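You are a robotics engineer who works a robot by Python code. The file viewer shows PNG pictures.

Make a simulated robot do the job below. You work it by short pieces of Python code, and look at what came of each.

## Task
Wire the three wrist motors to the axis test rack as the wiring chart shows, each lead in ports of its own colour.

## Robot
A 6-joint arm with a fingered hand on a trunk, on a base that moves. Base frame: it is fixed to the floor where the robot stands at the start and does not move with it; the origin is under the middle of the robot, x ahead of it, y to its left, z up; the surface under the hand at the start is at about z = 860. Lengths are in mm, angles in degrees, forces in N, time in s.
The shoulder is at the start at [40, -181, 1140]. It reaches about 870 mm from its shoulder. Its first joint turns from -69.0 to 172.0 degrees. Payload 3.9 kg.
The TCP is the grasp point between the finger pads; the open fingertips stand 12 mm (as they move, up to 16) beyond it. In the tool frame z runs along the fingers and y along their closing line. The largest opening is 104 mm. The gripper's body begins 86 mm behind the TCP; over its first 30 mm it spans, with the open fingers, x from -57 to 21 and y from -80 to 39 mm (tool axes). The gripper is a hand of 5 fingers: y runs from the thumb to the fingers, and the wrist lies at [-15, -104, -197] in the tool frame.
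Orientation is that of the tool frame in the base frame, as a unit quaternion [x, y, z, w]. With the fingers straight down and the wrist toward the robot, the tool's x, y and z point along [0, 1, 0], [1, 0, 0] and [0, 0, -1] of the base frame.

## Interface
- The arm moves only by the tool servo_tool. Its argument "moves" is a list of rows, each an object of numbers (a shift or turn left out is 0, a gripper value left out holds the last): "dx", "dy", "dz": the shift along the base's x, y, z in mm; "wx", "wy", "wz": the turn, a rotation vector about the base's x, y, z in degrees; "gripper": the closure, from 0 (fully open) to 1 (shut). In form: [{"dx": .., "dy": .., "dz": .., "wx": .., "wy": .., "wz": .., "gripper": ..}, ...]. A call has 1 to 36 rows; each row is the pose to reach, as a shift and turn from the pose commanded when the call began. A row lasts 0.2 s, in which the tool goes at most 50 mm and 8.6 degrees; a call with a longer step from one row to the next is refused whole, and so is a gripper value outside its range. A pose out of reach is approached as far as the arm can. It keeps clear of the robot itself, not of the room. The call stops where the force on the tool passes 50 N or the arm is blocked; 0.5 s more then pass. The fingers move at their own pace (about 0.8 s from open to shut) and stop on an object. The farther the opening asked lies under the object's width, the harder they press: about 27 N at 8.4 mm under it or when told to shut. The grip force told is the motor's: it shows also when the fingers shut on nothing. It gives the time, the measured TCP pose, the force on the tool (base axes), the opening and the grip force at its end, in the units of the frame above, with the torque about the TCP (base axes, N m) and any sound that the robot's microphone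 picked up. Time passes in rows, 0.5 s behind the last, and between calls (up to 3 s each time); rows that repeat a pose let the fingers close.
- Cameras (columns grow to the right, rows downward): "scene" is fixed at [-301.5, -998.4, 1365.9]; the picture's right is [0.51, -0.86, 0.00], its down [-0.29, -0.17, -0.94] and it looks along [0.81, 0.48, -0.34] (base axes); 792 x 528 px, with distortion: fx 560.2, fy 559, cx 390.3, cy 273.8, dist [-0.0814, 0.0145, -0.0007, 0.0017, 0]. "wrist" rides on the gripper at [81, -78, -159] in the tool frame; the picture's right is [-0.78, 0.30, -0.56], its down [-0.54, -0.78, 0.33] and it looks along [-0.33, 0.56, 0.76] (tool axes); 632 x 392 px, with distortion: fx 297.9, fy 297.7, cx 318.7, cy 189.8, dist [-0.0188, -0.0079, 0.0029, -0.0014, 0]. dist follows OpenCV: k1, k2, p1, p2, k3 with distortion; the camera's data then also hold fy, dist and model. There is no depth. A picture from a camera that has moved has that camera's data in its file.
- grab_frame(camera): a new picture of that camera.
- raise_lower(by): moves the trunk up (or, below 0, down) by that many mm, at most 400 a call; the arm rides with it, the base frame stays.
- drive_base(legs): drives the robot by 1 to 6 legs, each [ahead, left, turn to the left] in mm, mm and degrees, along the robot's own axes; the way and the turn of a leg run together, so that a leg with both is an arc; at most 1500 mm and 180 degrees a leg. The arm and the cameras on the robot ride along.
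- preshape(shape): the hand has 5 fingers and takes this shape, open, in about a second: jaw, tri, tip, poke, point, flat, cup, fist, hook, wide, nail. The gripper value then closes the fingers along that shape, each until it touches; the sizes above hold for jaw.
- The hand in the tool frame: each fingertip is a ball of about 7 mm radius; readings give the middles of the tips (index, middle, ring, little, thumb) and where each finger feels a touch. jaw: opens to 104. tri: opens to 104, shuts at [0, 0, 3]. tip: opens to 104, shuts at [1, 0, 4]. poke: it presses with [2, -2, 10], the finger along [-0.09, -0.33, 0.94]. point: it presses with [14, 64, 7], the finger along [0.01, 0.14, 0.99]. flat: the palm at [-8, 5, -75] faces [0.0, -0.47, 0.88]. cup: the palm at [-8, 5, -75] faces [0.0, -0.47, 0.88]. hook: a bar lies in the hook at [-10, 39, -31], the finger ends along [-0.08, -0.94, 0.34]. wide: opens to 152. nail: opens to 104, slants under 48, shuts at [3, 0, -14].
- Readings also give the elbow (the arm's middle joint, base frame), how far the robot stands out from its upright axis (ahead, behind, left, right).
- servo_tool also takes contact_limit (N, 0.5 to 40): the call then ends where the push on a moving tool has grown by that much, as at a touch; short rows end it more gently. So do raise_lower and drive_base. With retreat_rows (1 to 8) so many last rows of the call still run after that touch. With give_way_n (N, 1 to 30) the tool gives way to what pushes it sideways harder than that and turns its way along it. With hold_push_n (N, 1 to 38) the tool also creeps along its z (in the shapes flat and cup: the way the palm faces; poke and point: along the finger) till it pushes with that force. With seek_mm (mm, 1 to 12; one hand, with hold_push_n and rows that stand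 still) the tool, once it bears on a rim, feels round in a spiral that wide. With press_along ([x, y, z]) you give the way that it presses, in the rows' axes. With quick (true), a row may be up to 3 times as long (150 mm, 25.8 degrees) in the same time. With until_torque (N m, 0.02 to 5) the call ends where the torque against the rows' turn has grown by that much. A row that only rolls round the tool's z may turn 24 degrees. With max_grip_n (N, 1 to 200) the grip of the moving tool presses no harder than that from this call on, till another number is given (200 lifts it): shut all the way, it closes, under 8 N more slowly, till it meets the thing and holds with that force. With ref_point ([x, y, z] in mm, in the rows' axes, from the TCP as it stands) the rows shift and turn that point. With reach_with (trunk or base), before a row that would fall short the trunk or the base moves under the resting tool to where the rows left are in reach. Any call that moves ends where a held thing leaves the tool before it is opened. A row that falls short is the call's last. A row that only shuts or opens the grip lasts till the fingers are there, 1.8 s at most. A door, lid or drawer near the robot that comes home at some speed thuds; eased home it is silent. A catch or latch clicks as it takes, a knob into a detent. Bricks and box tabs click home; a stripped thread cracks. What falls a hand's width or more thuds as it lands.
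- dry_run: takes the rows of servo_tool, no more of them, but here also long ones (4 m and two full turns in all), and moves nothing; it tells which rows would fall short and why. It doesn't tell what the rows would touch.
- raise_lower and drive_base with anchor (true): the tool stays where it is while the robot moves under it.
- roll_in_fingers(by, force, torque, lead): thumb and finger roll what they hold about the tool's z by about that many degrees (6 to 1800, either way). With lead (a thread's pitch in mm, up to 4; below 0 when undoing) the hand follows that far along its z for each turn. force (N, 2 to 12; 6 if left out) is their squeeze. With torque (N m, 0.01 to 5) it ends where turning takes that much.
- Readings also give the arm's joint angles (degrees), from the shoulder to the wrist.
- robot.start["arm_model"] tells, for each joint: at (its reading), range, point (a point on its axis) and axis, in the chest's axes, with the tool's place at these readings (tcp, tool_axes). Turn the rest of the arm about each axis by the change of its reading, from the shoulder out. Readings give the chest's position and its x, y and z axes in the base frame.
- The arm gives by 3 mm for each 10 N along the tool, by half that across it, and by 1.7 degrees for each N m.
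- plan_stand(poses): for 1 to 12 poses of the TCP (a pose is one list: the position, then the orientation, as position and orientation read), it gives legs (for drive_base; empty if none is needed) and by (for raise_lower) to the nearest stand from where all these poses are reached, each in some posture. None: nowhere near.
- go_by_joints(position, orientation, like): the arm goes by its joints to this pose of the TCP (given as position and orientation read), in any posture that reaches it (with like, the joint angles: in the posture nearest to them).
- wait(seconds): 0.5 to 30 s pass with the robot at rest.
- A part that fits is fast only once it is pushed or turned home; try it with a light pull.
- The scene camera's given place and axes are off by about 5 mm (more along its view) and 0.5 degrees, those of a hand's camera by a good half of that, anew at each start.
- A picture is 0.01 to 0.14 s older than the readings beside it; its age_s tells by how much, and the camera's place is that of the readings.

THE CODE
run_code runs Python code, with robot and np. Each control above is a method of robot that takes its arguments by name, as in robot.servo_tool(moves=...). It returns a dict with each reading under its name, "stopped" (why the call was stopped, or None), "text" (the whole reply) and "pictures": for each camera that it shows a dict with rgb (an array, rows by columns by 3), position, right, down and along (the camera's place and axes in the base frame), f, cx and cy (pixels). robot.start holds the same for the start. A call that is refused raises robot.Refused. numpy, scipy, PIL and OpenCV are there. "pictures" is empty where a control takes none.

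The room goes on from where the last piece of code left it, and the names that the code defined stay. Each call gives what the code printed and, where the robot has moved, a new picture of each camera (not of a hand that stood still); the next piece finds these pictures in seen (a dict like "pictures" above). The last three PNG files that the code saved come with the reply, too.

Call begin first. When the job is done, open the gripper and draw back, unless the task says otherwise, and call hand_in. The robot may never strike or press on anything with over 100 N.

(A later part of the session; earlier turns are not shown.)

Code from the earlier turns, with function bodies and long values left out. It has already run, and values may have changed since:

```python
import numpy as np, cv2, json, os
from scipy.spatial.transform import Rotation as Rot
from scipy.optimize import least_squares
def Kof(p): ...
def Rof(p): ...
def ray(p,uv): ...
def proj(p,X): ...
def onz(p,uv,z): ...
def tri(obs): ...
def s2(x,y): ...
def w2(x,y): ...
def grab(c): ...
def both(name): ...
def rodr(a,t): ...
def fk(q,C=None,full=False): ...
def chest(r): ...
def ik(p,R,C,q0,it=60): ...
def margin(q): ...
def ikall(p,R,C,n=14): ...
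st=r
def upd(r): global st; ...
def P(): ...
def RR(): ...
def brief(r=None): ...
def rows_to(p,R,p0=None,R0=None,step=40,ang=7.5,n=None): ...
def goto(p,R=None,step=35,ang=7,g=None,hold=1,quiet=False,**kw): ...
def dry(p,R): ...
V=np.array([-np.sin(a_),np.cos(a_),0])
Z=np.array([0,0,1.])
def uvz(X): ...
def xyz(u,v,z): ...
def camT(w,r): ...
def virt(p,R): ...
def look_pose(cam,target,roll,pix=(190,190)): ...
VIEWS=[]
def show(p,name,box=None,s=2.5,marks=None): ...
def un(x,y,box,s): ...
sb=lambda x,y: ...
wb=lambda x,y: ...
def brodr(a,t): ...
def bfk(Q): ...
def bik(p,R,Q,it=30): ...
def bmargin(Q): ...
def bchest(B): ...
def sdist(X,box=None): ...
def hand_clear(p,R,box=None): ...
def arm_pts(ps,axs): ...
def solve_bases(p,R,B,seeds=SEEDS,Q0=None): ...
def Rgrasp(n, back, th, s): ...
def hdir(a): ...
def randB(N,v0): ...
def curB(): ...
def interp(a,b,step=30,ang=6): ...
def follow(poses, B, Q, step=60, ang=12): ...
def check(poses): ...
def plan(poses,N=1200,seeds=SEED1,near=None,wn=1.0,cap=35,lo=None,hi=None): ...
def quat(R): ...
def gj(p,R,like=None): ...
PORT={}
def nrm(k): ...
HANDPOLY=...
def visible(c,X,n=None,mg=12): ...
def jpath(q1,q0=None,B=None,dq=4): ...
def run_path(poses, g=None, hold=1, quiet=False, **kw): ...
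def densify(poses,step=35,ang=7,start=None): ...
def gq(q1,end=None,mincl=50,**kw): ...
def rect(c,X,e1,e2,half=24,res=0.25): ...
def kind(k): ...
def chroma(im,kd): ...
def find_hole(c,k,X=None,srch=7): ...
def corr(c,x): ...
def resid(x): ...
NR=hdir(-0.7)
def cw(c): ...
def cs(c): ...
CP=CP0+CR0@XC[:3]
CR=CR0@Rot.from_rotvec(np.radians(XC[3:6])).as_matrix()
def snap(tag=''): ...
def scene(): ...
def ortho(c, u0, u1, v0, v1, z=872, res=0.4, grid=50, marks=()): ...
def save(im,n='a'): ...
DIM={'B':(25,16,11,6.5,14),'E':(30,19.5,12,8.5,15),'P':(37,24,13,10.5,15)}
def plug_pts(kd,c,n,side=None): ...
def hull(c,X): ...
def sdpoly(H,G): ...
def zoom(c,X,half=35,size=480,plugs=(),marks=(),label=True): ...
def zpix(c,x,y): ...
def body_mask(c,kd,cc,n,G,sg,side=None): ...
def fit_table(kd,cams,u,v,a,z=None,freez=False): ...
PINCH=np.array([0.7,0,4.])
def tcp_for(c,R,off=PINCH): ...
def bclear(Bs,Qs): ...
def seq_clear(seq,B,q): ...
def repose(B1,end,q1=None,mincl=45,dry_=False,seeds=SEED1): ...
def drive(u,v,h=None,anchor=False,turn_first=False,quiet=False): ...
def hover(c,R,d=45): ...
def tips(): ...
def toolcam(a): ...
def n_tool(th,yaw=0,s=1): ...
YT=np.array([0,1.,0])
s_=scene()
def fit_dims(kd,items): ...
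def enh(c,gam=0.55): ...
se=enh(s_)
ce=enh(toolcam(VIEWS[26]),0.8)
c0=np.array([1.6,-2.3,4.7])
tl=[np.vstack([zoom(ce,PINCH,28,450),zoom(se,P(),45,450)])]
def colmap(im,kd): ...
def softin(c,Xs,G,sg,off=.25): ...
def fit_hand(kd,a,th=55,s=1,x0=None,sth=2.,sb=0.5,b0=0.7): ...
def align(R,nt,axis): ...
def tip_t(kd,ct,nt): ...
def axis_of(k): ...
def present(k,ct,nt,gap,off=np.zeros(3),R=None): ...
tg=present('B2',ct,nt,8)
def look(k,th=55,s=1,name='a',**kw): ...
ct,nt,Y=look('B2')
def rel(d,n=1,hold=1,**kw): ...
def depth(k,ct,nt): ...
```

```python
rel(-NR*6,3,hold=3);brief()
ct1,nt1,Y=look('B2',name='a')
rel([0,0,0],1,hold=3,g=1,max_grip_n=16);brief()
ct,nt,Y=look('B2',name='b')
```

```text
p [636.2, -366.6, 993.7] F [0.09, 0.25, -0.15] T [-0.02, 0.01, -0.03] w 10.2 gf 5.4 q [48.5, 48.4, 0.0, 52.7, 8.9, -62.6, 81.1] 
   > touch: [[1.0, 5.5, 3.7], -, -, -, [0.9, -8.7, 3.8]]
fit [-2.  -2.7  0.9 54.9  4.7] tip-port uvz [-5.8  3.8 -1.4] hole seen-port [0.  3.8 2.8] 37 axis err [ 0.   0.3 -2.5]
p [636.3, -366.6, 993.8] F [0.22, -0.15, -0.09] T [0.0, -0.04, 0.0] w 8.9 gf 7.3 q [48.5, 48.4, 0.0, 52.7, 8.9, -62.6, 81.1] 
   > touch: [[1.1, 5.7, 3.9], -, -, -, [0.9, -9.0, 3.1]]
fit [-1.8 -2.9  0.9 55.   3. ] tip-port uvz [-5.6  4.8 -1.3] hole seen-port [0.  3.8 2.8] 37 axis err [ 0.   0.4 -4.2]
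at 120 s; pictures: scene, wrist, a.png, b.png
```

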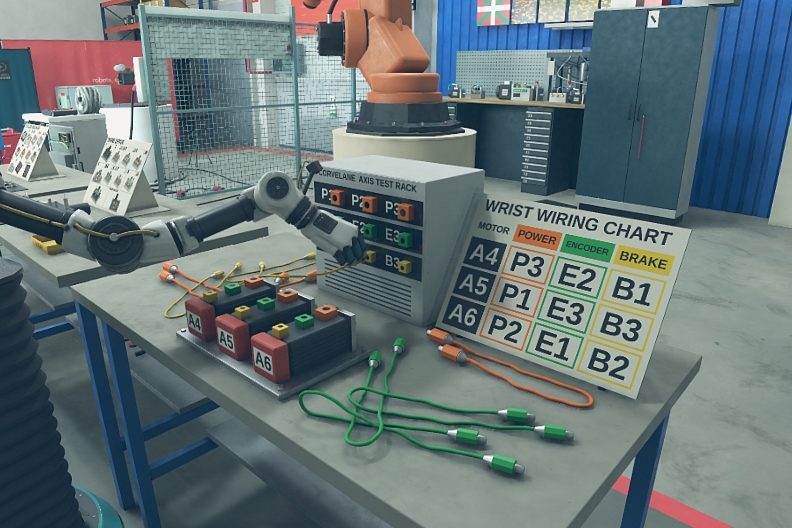

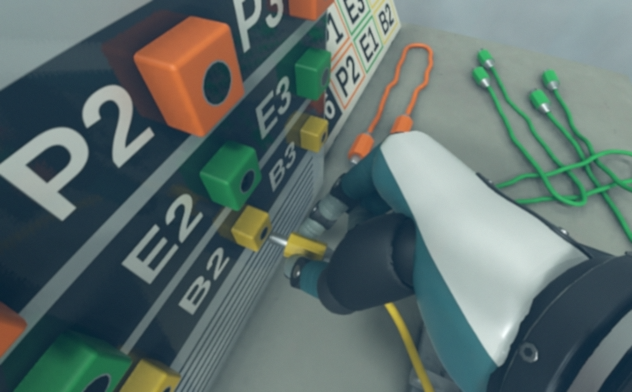

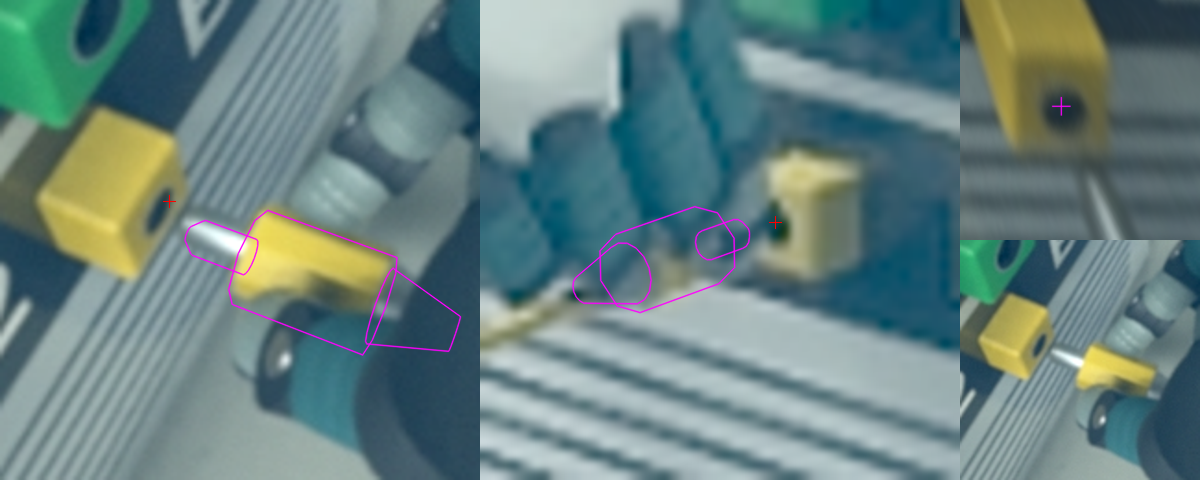

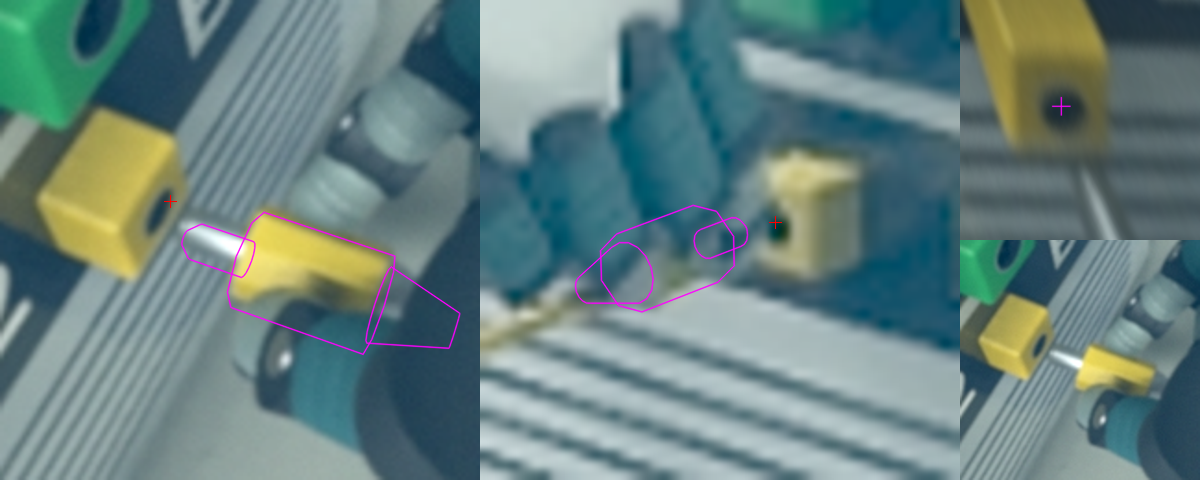

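```python
tl=[]
for f in(22,30,200):
    rel([0,0,0],1,hold=3,g=1,max_grip_n=f);brief();print(st['fingertips'][0],st['fingertips'][4])
    a=snap();x,(ct,nt),c=fit_hand('B',a);print(x,ct);tl.append(np.vstack([zoom(enh(c,.8),PINCH,28,400),zoom(enh(scene()),P(),40,400,[('B',P()+RR()@ct,RR()@nt)])]))
    if st['grip_width']<4 or abs(x[4])>12:break
save(np.hstack(tl))
```

```text
p [636.4, -366.6, 993.8] F [0.12, 0.27, -0.44] T [0.01, 0.01, 0.02] w 9.6 gf 10.4 q [48.5, 48.4, 0.0, 52.7, 8.9, -62.6, 81.1] 
   > touch: [[0.7, 6.2, 3.7], -, -, -, [0.2, -10.2, 3.1]]
[0.7, 10.4, 3.8] [1.1, -14.6, 3.4]
[-1.9 -3.1  0.9 55.   2.8] [-1.2 -5.2  3.3]
p [636.3, -366.6, 993.8] F [-0.07, 0.18, -0.34] T [0.02, 0.01, -0.04] w 9.7 gf 12.3 q [48.5, 48.4, 0.0, 52.7, 8.9, -62.6, 81.1] 
   > touch: [[1.2, 5.8, 4.2], -, -, -, [0.0, -10.3, 2.8]]
[0.7, 10.4, 3.8] [1.1, -14.6, 3.4]
[-2.1 -3.   0.9 55.1  1.6] [-1.4 -5.1  3.1]
p [636.4, -366.6, 993.8] F [0.32, 0.07, -0.28] T [-0.02, 0.0, -0.01] w 9.7 gf 12.0 q [48.5, 48.4, 0.0, 52.7, 8.9, -62.6, 81.1] 
   > touch: [[0.9, 5.8, 3.7], -, -, -, [-0.5, -9.9, 2.9]]
[0.7, 10.4, 3.8] [1.1, -14.6, 3.4]
[-2.1 -3.   0.9 55.1  1.6] [-1.4 -5.1  3.1]
at 122 s; pictures: scene, wrist, a.png
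```

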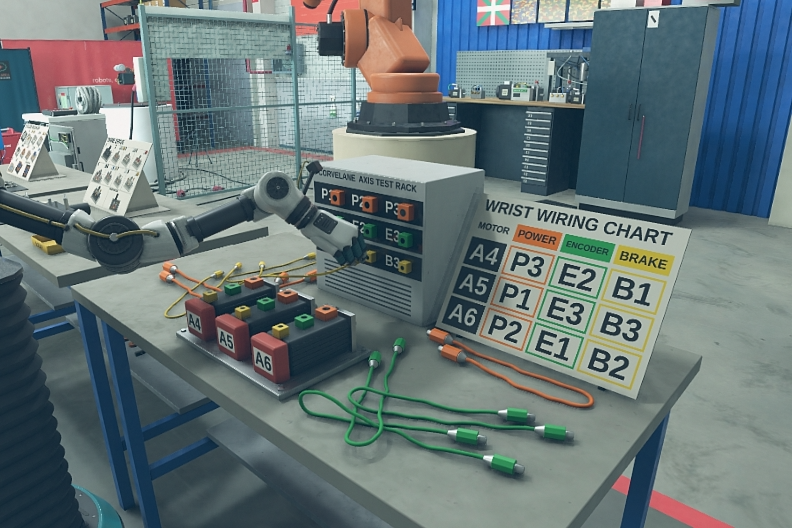

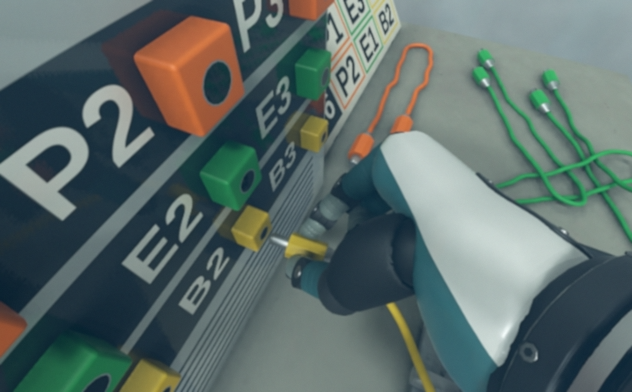

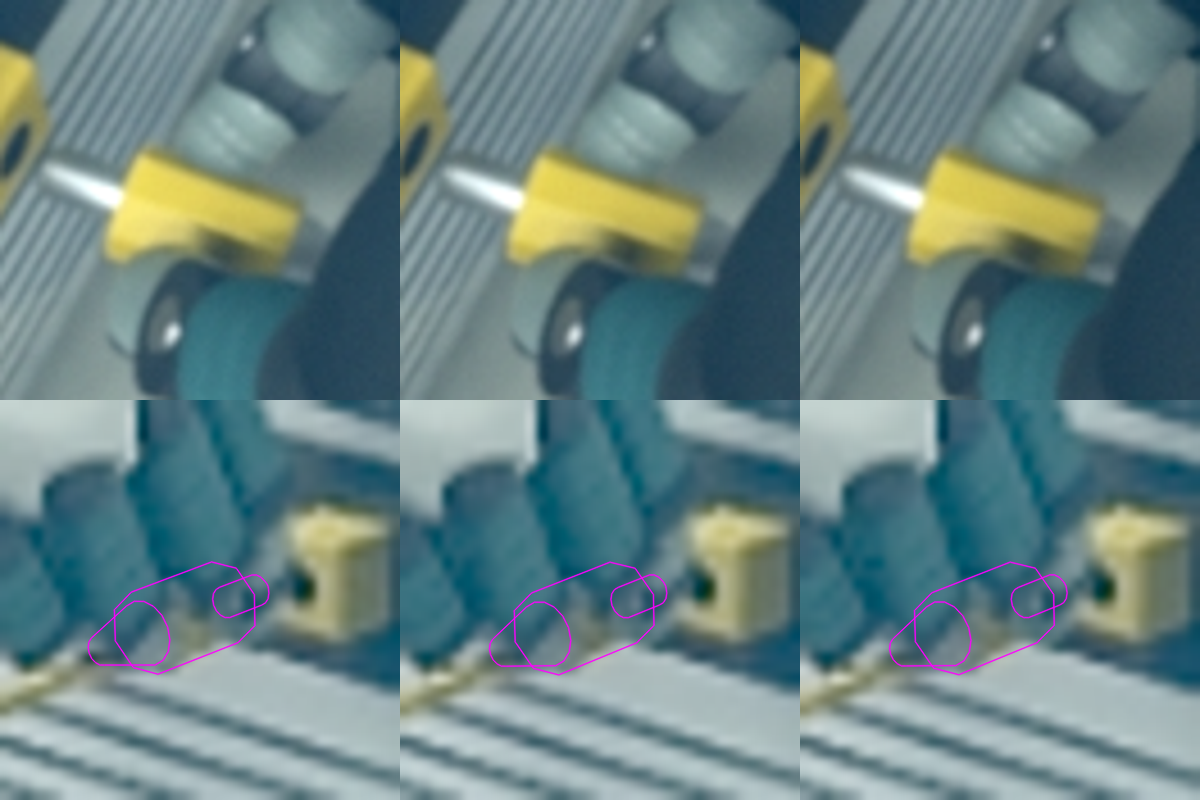

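```python
PLUGGED=set()
def vis2(c,X,n,mg=10,mind=0.16):
    d=X-c['position'];L=np.linalg.norm(d)
    if d@c['along']/L<0.6 or -d@n/L<mind or L>420: return False
    x,y=proj(c,X)[0]
    return mg<x<632-mg and mg<y<392-mg and cv2.pointPolygonTest(HANDPOLY,(float(x),float(y)),True)<-mg
def pnp(a,ks=None,verbose=True):
    p0,R0=a['tcp'],a['R'];p,R=p0,R0
    for it,sr in enumerate((9,4)):
        cv=dict(virt(p,R),rgb=a['rgb']);ob=[]
        for k in (ks or PORT):
            if k not in PLUGGED and vis2(cv,PORT[k],nrm(k)):
                uv,q_,im,Y=find_hole(cv,k,srch=sr)
                if q_>22: ob.append((k,uv))
        if not ob: return p0,R0,[]
        X=np.array([PORT[k] for k,_ in ob]);uv=np.array([u for _,u in ob])
        def ps(d): return p0+d[:3],Rot.from_rotvec(np.radians(d[3:])).as_matrix()@R0
        def res(d): return np.r_[(proj(virt(*ps(d)),X)-uv).ravel()/0.6,d[:3]/1.2,d[3:]/0.3]
        s=least_squares(res,np.zeros(6),loss='soft_l1');p,R=ps(s.x)
    if verbose: print('pnp',[k for k,_ in ob],'shift uvz',uvz(s.x[:3]),np.round(s.x[3:],2).tolist(),'res',np.round(np.abs(s.fun[:-6]).max()*.6,1))
    return p,R,ob
for v in VIEWS[26:]:
    p,R,ob=pnp(v);print('    picture-pose minus tcp-pose',uvz(v['position']-(v['tcp']+v['R']@CP)),np.degrees(Rot.from_matrix(Rof(v)@(v['R']@CR).T).as_rotvec()))
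```

```text
pnp ['B2', 'B3', 'E1', 'E2', 'E3', 'P2'] shift uvz [-1.2 -0.3  0.6] [-0.0, -0.34, 0.08] res 0.9
    picture-pose minus tcp-pose [-1.4 -1.1 -0.5] [0.  0.1 0. ]
pnp ['B2', 'B3', 'E2', 'E3', 'P2'] shift uvz [-0.2  0.6  0.6] [0.03, -0.12, 0.06] res 1.7
    picture-pose minus tcp-pose [ 0.3  0.8 -0.7] [ 0.1 -0.   0.1]
pnp ['B3', 'E2', 'E3', 'P2'] shift uvz [-0.3 -0.8  0.5] [-0.13, -0.32, 0.02] res 1.1
    picture-pose minus tcp-pose [-0.9 -0.5 -1.5] [-0.2  0.1  0.1]
pnp ['B2', 'B3', 'E2', 'E3', 'P2'] shift uvz [-1.5 -1.8  1.4] [-0.01, -0.18, -0.0] res 1.3
    picture-pose minus tcp-pose [-2.8 -1.8  1.1] [-0.1  0.1 -0. ]
pnp ['B2', 'B3', 'E2', 'E3', 'P2'] shift uvz [-1.5 -1.9  1.5] [0.0, -0.18, -0.0] res 1.3
    picture-pose minus tcp-pose [-2.8 -1.8  1.1] [-0.   0.1 -0. ]
pnp ['B2', 'B3', 'E2', 'E3', 'P2'] shift uvz [-1.6 -1.9  1.2] [0.01, -0.18, -0.01] res 1.4
    picture-pose minus tcp-pose [-3.  -1.7  1. ] [-0.   0.1 -0. ]
pnp ['B2', 'B3', 'E2', 'E3', 'P2'] shift uvz [-1.5 -1.9  1.4] [0.06, -0.15, 0.01] res 1.3
    picture-pose minus tcp-pose [-2.8 -1.8  1.1] [-0.   0.1 -0. ]
pnp ['B2', 'B3', 'E2', 'P2'] shift uvz [-1.5 -2.   1.1] [0.03, -0.15, -0.03] res 1.4
    picture-pose minus tcp-pose [-2.9 -1.8  1.1] [-0.   0.1 -0. ]
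at 122 s; pictures: none, as the robot has not moved
```

```python
def fit_hand(kd,a,th=55,s=1,x0=None,sth=2.,sb=0.7,b0=0.7,y0=-3.2,sy=1.0,syaw=6):
    c=toolcam(a);ft=np.array(st['fingertips']);pm=np.array([0.8,0,3.5])
    def pose(x):
        n=n_tool(x[3],x[4],s);n0=n_tool(th,0,s);b=np.cross(n0,YT)*s
        return pm+x[0]*n0+x[1]*YT+x[2]*b,n
    x=np.array([0,y0,b0,th,0.]) if x0 is None else np.array(x0,float);M=colmap(c['rgb'],kd)
    for sg,pad in((2.5,8),(.9,3),(.9,3)):
        H=hull(c,plug_pts(kd,*pose(x),YT)[0]);lo=(H.min(0)-10).astype(int);hi=(H.max(0)+10).astype(int)
        G=np.stack(np.meshgrid(np.arange(lo[0],hi[0]),np.arange(lo[1],hi[1])),-1).reshape(-1,2);G=G[np.abs(sdpoly(H,G))<pad]
        m=cv2.GaussianBlur(M,(0,0),sg) if sg>1 else M;m=m[G[:,1],G[:,0]]
        occ=np.zeros(len(G),bool)
        for cc,rad in[(ft[4],11),(ft[4]+[0,-8,-9],13),(ft[4]+[0,-15,-20],14),(ft[4]+[0,-22,-40],14),(ft[4]+[0,-27,-60],20)]:
            occ|=np.linalg.norm(G-proj(c,cc)[0],axis=1)<rad*c['f']/((cc-CP)@c['along'])
        G=G[~occ];m=m[~occ];xs=x.copy()
        def res2(d):
            x=xs+d;r_=body_mask(c,kd,*pose(x),G,sg,YT)-m;r_=np.sign(r_)*.3*np.sqrt(2*(np.sqrt(1+(r_/.3)**2)-1))
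            return np.r_[r_,(x[1]-y0)/sy,(x[2]-b0)/sb,(x[3]-th)/sth,x[4]/syaw]
        x=xs+least_squares(res2,np.zeros(5),x_scale=[1,1,1,3,3]).x
    return x,pose(x),c
def look(k,th=55,s=1,name='a',pic=True,**kw):
    global EST
    a=snap();kd=kind(k);x,(ct,nt),c=fit_hand(kd,a,th,s,**kw)
    p,R,ob=pnp(a);cv=dict(virt(p,R),rgb=a['rgb'])
    tp=p+R@tip_t(kd,ct,nt);ax=axis_of(k)
    print('fit',x,'tip-port uvz',uvz(tp-PORT[k]),'axis err',np.degrees(uvz(np.cross(R@nt,ax))))
    cW,nW=p+R@ct,R@nt;EST=(p,R,ct,nt)
    if pic:
        e=enh(cv,.8);m=cW+nW*15
        save(np.hstack([zoom(e,m,40,420),zoom(e,m,40,420,[(kd,cW,nW,R[:,1])],marks=[PORT[k]]),zoom(enh(scene(),.7),m,55,420,[(kd,cW,nW,R[:,1])],marks=[PORT[k]])]),name)
    return EST
def correct(k,gap,off=np.zeros(3),rot=True):
    p,R,ct,nt=EST
    R1=align(R,nt,axis_of(k)) if rot else R;p1=PORT[k]+off-gap*axis_of(k)-R1@tip_t(kind(k),ct,nt)
    rows=rows_to(p1,R1,p,R,step=6,ang=2);rows+=[dict(rows[-1])]*2;print('corr',uvz(p1-p))
    upd(robot.servo_tool(moves=rows))
look('B2',sb=2,sy=0.5,pic=False);correct('B2',4);look('B2',sb=2,sy=0.5);
```

```text
pnp ['B2', 'B3', 'E2', 'E3', 'P2'] shift uvz [-1.5 -1.9  1.2] [-0.0, -0.17, -0.01] res 1.4
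fit [-1.3 -3.4  4.6 55.2  1.9] tip-port uvz [-6.8  1.9 -3.1] axis err [ 0.   0.8 -5.3]
corr [2.5 0.5 3.5]
pnp ['B2', 'E2', 'P2'] shift uvz [-1.1 -0.9 -0. ] [0.02, -0.24, -0.02] res 1.3
fit [-1.3 -3.4  4.7 55.2  2.1] tip-port uvz [-4.1  0.4 -0.2] axis err [-0.  -0.3  0.1]
at 124 s; pictures: scene, wrist, a.png
```

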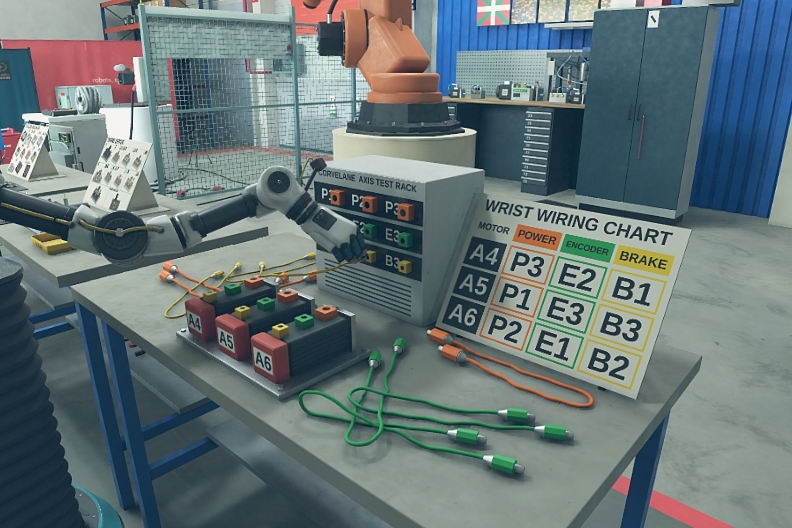

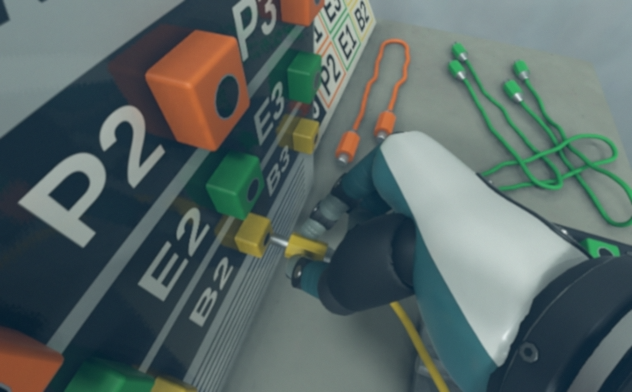

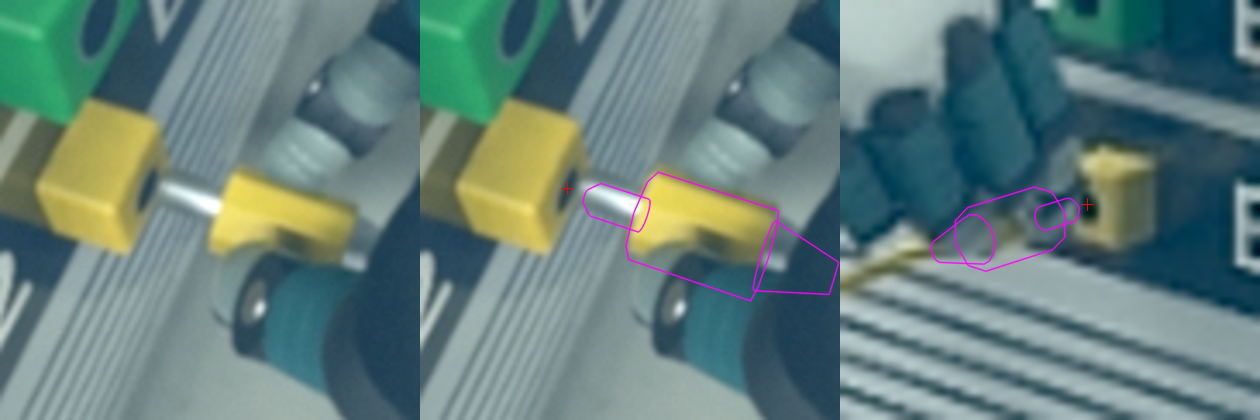

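```python
p,R,ct,nt=EST;tl=[]
for i in(24,len(VIEWS)-1):
    c=toolcam(VIEWS[i]);x,(c1,n1),_=fit_hand('B',VIEWS[i],sb=2,sy=.5);print(x)
    e=enh(c,.7);m=colmap(c['rgb'],'B');cm=dict(c,rgb=(np.dstack([m]*3)*255).astype(np.uint8))
    tl.append(np.hstack([zoom(e,PINCH+nt*6,24,480),zoom(e,PINCH+nt*6,24,480,[('B',c1,n1,YT)]),zoom(cm,PINCH+nt*6,24,480,[('B',c1,n1,YT)])]))
save(np.vstack(tl))
```

```text
[ 0.9 -3.1  1.9 55.1 -0.7]
[-1.3 -3.4  4.7 55.2  2.1]
at 124 s; pictures: a.png
```

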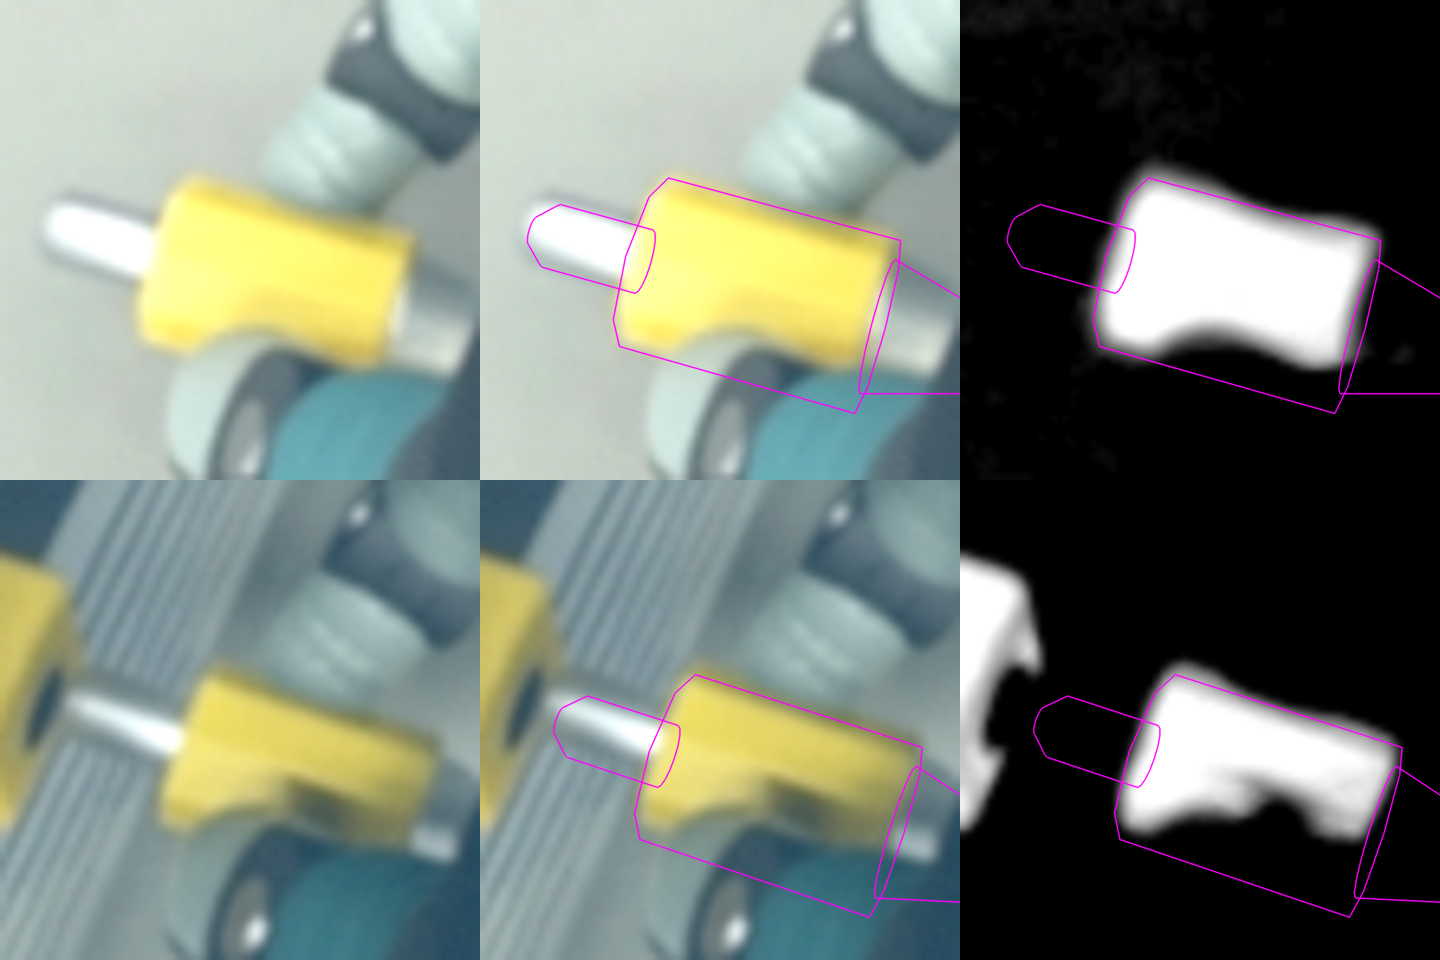

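```python
def softin(c,Xs,G,sg,off=.5): return 1/(1+np.exp(np.clip((sdpoly(hull(c,Xs),G)-off)/sg*1.7,-30,30)))
DIM['B']=(24.2,16.2,12.3,7,13.5)
def fit_hand(kd,a,th=55,s=1,x0=None,sth=1.,sb=0.5,b0=0.9,y0=-2.2,sy=1.5,syaw=6):
    c=toolcam(a);ft=np.array(st['fingertips']);pm=np.array([0.8,0,3.5])
    def pose(x):
        n=n_tool(x[3],x[4],s);n0=n_tool(th,0,s);b=np.cross(n0,YT)*s
        return pm+x[0]*n0+x[1]*YT+x[2]*b,n
    x=np.array([0,y0,b0,th,0.]) if x0 is None else np.array(x0,float);M=colmap(c['rgb'],kd)
    for sg,pad in((2.5,8),(.9,3),(.9,3)):
        H=hull(c,plug_pts(kd,*pose(x),YT)[0]);lo=(H.min(0)-10).astype(int);hi=(H.max(0)+10).astype(int)
        G=np.stack(np.meshgrid(np.arange(lo[0],hi[0]),np.arange(lo[1],hi[1])),-1).reshape(-1,2);G=G[np.abs(sdpoly(H,G))<pad]
        m=cv2.GaussianBlur(M,(0,0),sg) if sg>1 else M;m=m[G[:,1],G[:,0]]
        occ=np.zeros(len(G),bool)
        for cc,rad in[(ft[4],10.5),(ft[4]+[0,-8,-9],12.5),(ft[4]+[0,-15,-20],14),(ft[4]+[0,-22,-40],14),(ft[4]+[0,-27,-60],20),(ft[0]+[0,-4,0],7.5)]:
            occ|=np.linalg.norm(G-proj(c,cc)[0],axis=1)<rad*c['f']/((cc-CP)@c['along'])
        G=G[~occ];m=m[~occ];xs=x.copy()
        def res2(d):
            x=xs+d;r_=body_mask(c,kd,*pose(x),G,sg,YT)-m;r_=np.sign(r_)*.2*np.sqrt(2*(np.sqrt(1+(r_/.2)**2)-1))
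            return np.r_[r_*1.5,(x[1]-y0)/sy,(x[2]-b0)/sb*2,(x[3]-th)/sth*2,x[4]/syaw]
        x=xs+least_squares(res2,np.zeros(5),x_scale=[1,1,1,3,3]).x
    return x,pose(x),c
tl=[]
for i in(24,26,len(VIEWS)-1):
    x,(c1,n1),c=fit_hand('B',VIEWS[i]);print(x)
    tl.append(zoom(enh(c,.7),PINCH+nt*6,24,400,[('B',c1,n1,YT)]))
save(np.hstack(tl))
```

```text
[ 0.7 -3.3  1.  55.  -1.2]
[ 0.9 -3.7  1.  54.9  5.1]
[-2.1 -5.   1.  55.   2.1]
at 124 s; pictures: a.png
```

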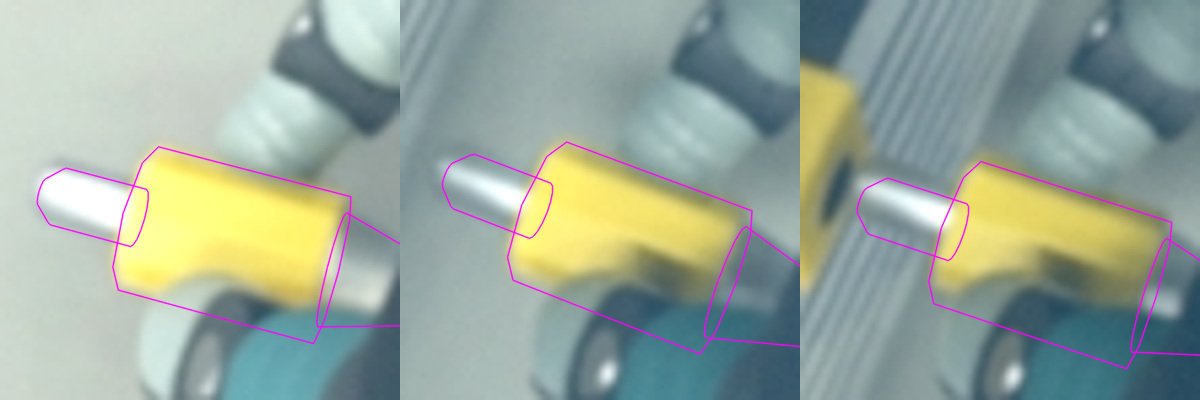

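```python
_fit=fit_hand
YC=-2.3
def fit_hand(kd,a,th=55,s=1,yc=None,dyaw=0,**kw):
    x,(ct,nt),c=_fit(kd,a,th,s,**kw);ct=ct.copy();ct[1]=YC if yc is None else yc
    return x,(ct,n_tool(x[3],x[4]+dyaw,s)),c
look('B2',dyaw=1,pic=False);correct('B2',3);look('B2',dyaw=1);
```

```text
pnp ['B2', 'E2', 'P2'] shift uvz [-1.2 -1.  -0.1] [-0.0, -0.2, -0.02] res 1.4
fit [-2.1 -5.   1.  55.   2.1] tip-port uvz [-4.8 -1.3  3.3] axis err [-0.  -0.5  1.1]
corr [ 1.8  0.8 -3.5]
pnp ['B2', 'E2', 'E3', 'P2'] shift uvz [-0.5 -1.3  0.3] [-0.13, -0.06, 0.04] res 1.4
fit [-2.2 -5.1  1.  55.   2. ] tip-port uvz [-3.  -0.2  0.4] axis err [ 0.   0.2 -0. ]
at 125 s; pictures: scene, wrist, a.png
```

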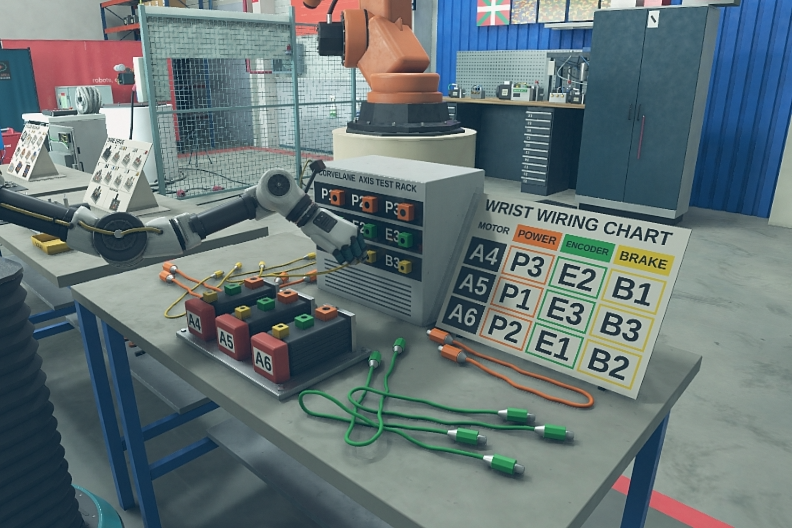

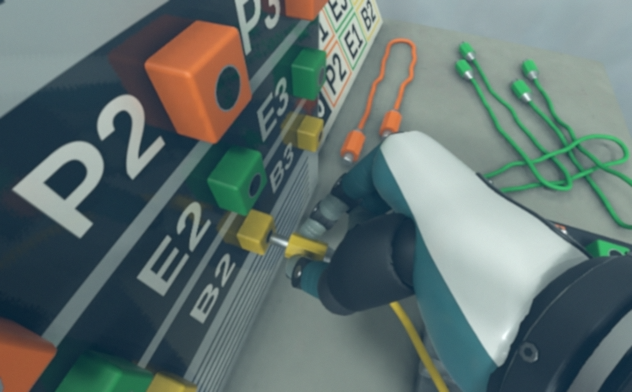

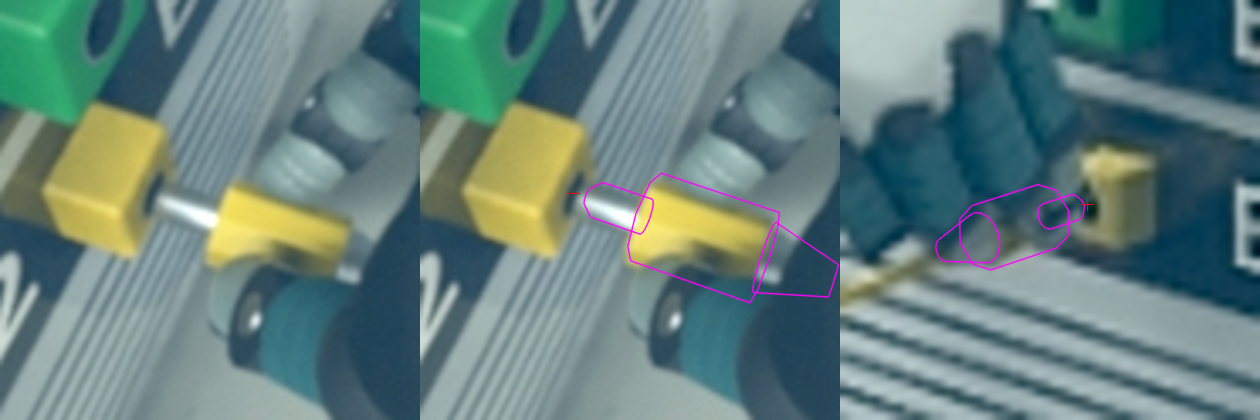

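```python
look('B2',th=62,yc=-3,pic=False);correct('B2',4);look('B2',th=62,yc=-3,name='a');
def probe(k,dist,lim=3,step=1.):
    p,R,ct,nt=EST;ax=axis_of(k);d0=(p+R@tip_t(kind(k),ct,nt)-PORT[k])@ax;p0=P()
    rel(ax*dist,int(np.ceil(dist/step)),contact_limit=lim);brief();print('depth',round(d0+(P()-p0)@ax,1),'F uvz',uvz(st['force']))
probe('B2',14,3)
look('B2',th=62,yc=-3,name='b');
```

```text
pnp ['B2', 'E2', 'P2'] shift uvz [-0.5 -1.2  0.2] [-0.03, -0.06, -0.02] res 1.4
fit [-1.7 -5.1  1.  62.  -0.7] tip-port uvz [-2.6  2.2  3. ] axis err [ 0.1  7.1 -3.5]
corr [-1.3 -0.6  0.1]
pnp ['P2'] shift uvz [-2.4 -1.4  0.6] [0.09, -0.17, -0.03] res 0.1
fit [-1.6 -6.5  1.  62.   4.1] tip-port uvz [-4.5 -2.   0.9] axis err [-0.  -0.2  4.6]
p [647.1, -368.8, 995.9] F [-1.9, 0.6, 1.1] T [-0.01, 0.01, 0.02] w 8.5 gf 17.4 q [68.5, 40.8, 0.0, 28.5, -11.1, -62.2, 81.1] STOP:stopped in row 10: the force on the tool changed by as much as was asked; the commanded pose now lies on the row's line, as far along as the tool got
   > touch: [[1.3, 5.9, 4.9], -, -, -, [-0.4, -10.3, 3.2]]
   > stopped in row 10: the force on the tool changed by as much as was asked; the commanded pose now lies on the row's line, as far along as the tool got
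depth 3.2 F uvz [-2.   0.2  1.1]
pnp ['P2'] shift uvz [-2.2 -0.9  0.4] [0.05, -0.15, -0.01] res 0.1
fit [-2.2 -5.9  1.  62.   2.9] tip-port uvz [ 2.8 -1.4  0.9] axis err [-0.  -0.2  3.4]
at 129 s; pictures: scene, wrist, a.png, b.png
```

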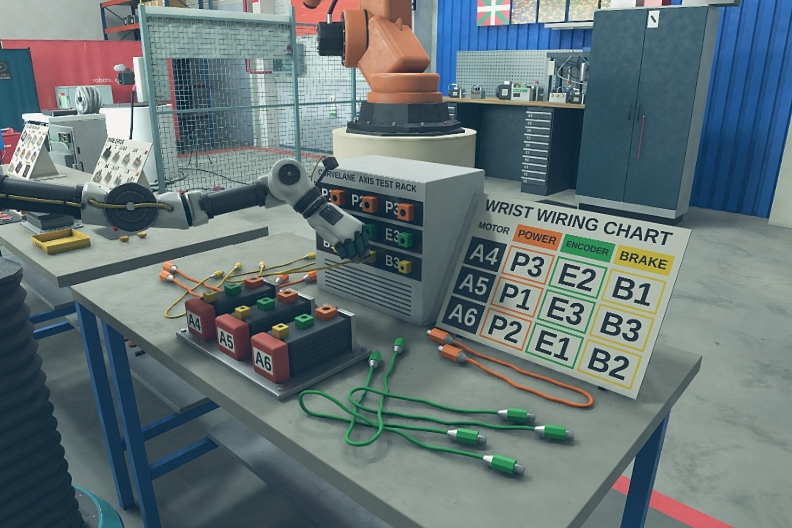

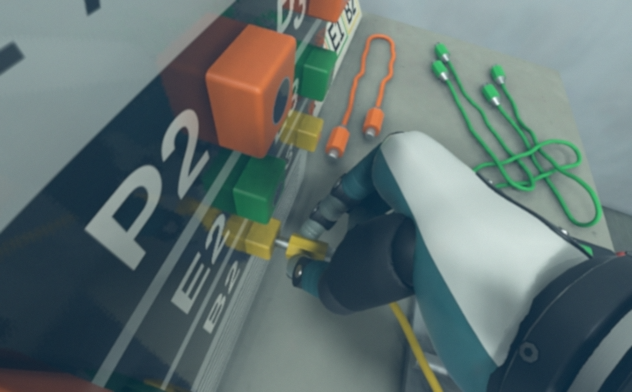

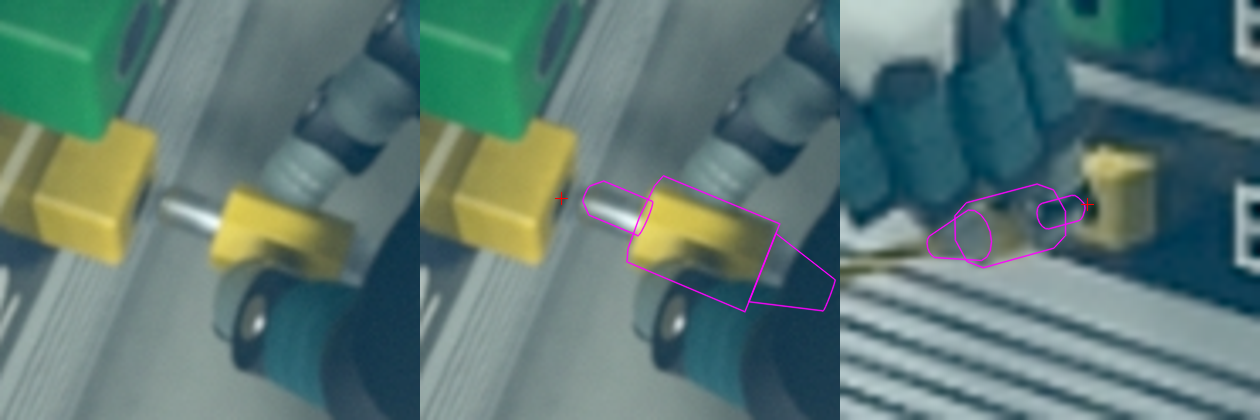

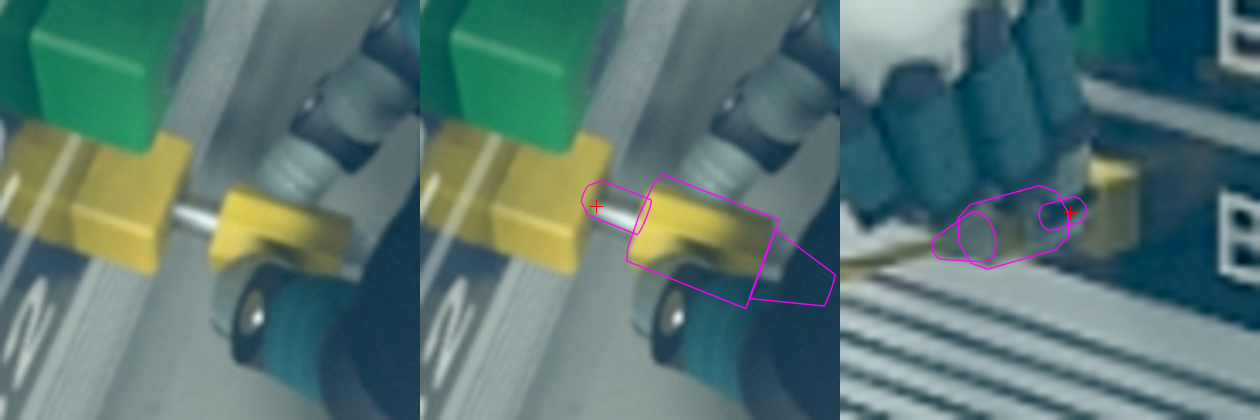

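```python
probe('B2',11,5,step=0.8)
look('B2',th=62,yc=-3,name='b');
```

```text
p [649.9, -371.3, 994.5] F [-4.9, 2.6, -0.6] T [0.02, 0.0, 0.04] w 7.0 gf 26.5 q [73.1, 40.0, 0.0, 21.3, -14.3, -58.9, 81.3] STOP:stopped in row 9: the force on the tool changed by as much as was asked; the commanded pose now lies on the row's line, as far along as the tool got
   > touch: [[0.7, 5.9, 4.0], -, -, -, [0.3, -8.8, 2.5]]
   > stopped in row 9: the force on the tool changed by as much as was asked; the commanded pose now lies on the row's line, as far along as the tool got
depth 6.1 F uvz [-5.3  1.6 -0.6]
pnp ['P2'] shift uvz [-1.8 -0.9  0.4] [0.06, -0.15, -0.01] res 0.1
fit [-2.9 -5.9  1.  62.  -0.1] tip-port uvz [ 5.7 -2.1 -0.5] axis err [-0.  -0.6  0.6]
at 131 s; pictures: scene, wrist, b.png
```

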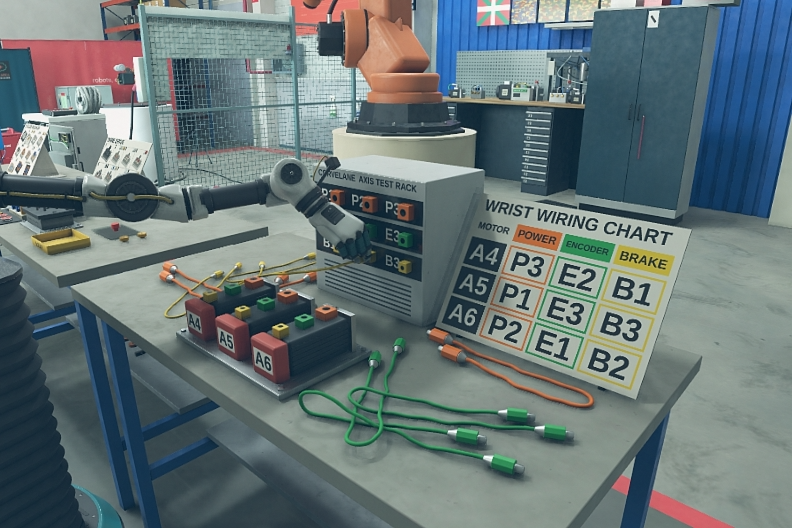

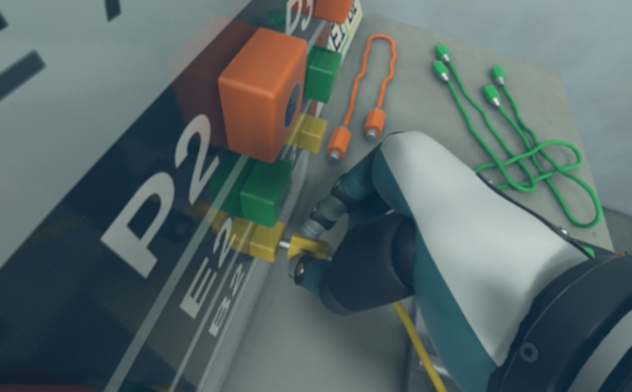

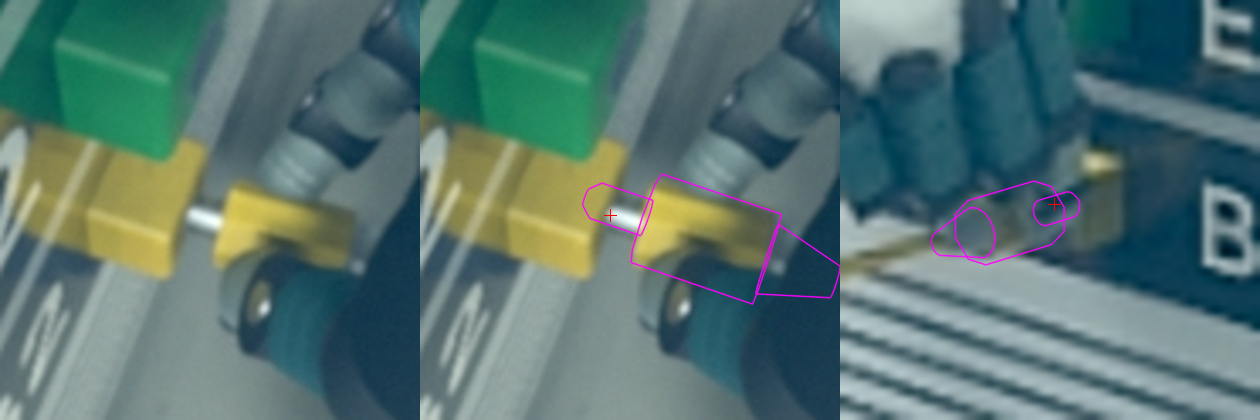

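```python
rel(1.3*V);brief()
probe('B2',11,7,step=0.8)
look('B2',th=62,yc=-3,name='b');
```

```text
p [649.3, -370.5, 994.7] F [-3.8, 1.2, -0.5] T [-0.01, 0.03, -0.03] w 7.1 gf 26.7 q [72.0, 40.1, 0.0, 23.2, -13.7, -60.0, 81.3] 
   > touch: [[1.0, 6.3, 4.9], -, -, -, [-0.4, -9.0, 2.7]]
p [652.1, -370.2, 993.6] F [-6.2, 3.0, 1.2] T [0.0, -0.04, 0.06] w 7.0 gf 27.0 q [74.8, 39.8, 0.0, 18.5, -15.6, -57.7, 81.7] STOP:stopped in row 8: the force on the tool changed by as much as was asked; the commanded pose now lies on the row's line, as far along as the tool got
   > touch: [[0.7, 6.6, 3.8], -, -, -, [0.4, -9.9, 3.6]]
   > stopped in row 8: the force on the tool changed by as much as was asked; the commanded pose now lies on the row's line, as far along as the tool got
depth 8.5 F uvz [-6.7  1.7  1.2]
fit [-2.5 -6.2  1.  62.   2.5] tip-port uvz [ 9.9 -1.  -2. ] axis err [-0.  -0.9  3.5]
at 134 s; pictures: scene, wrist, b.png
```

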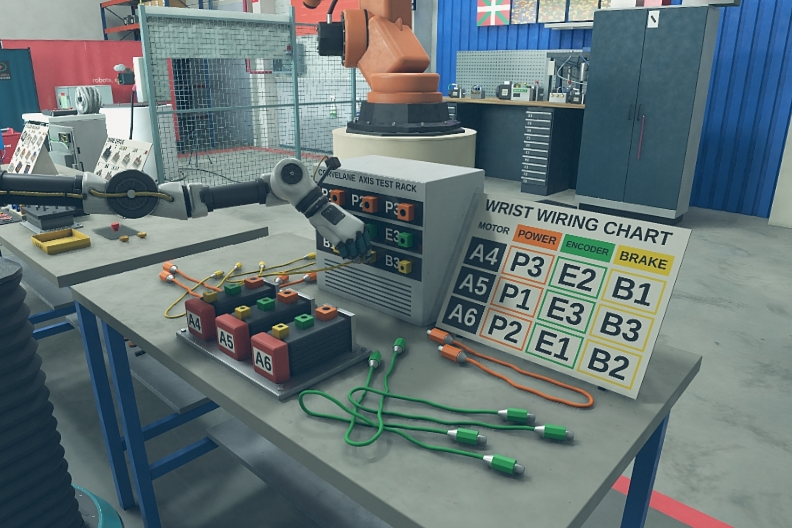

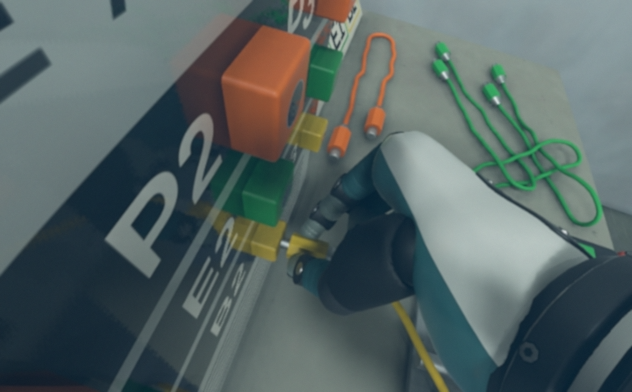

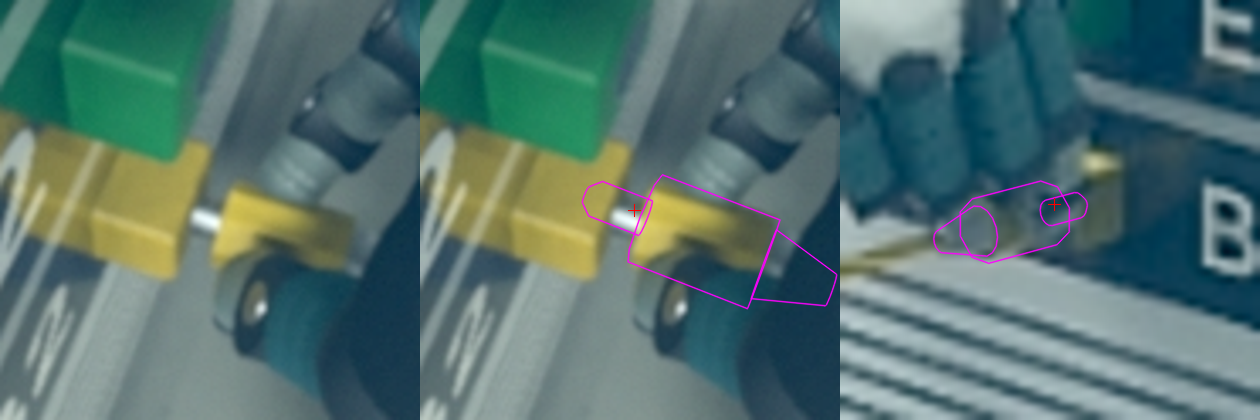

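```python
def push(k,f,n=8,**kw):
    ax=axis_of(k);p0=P()
    upd(robot.servo_tool(moves=[{}]*n,hold_push_n=f,press_along=[float(x) for x in ax],**kw));brief();print('moved',uvz(P()-p0),'F uvz',uvz(st.get('mean force',st['force'])))
push('B2',13)
look('B2',th=62,yc=-3,name='b');
```

```text
p [651.4, -371.4, 993.2] F [-10.11, 3.77, -0.07] T [0.0, 0.0, 0.04] w 7.5 gf 26.7 q [79.3, 39.3, 0.0, 11.0, -19.2, -53.5, 82.5] 
   > touch: [[1.5, 5.8, 4.3], -, -, -, [-0.8, -9.1, 2.8]]
moved [-0.5 -1.3 -0.4] F uvz [-10.6   1.7  -0.1]
pnp ['P2'] shift uvz [-0.8 -1.2  1.1] [0.1, -0.12, -0.01] res 0.1
fit [-3.4 -6.1  1.  62.1  5.6] tip-port uvz [ 7.6 -4.5 -1.1] axis err [-0.  -0.6  6.2]
at 136 s; pictures: scene, wrist, b.png
```

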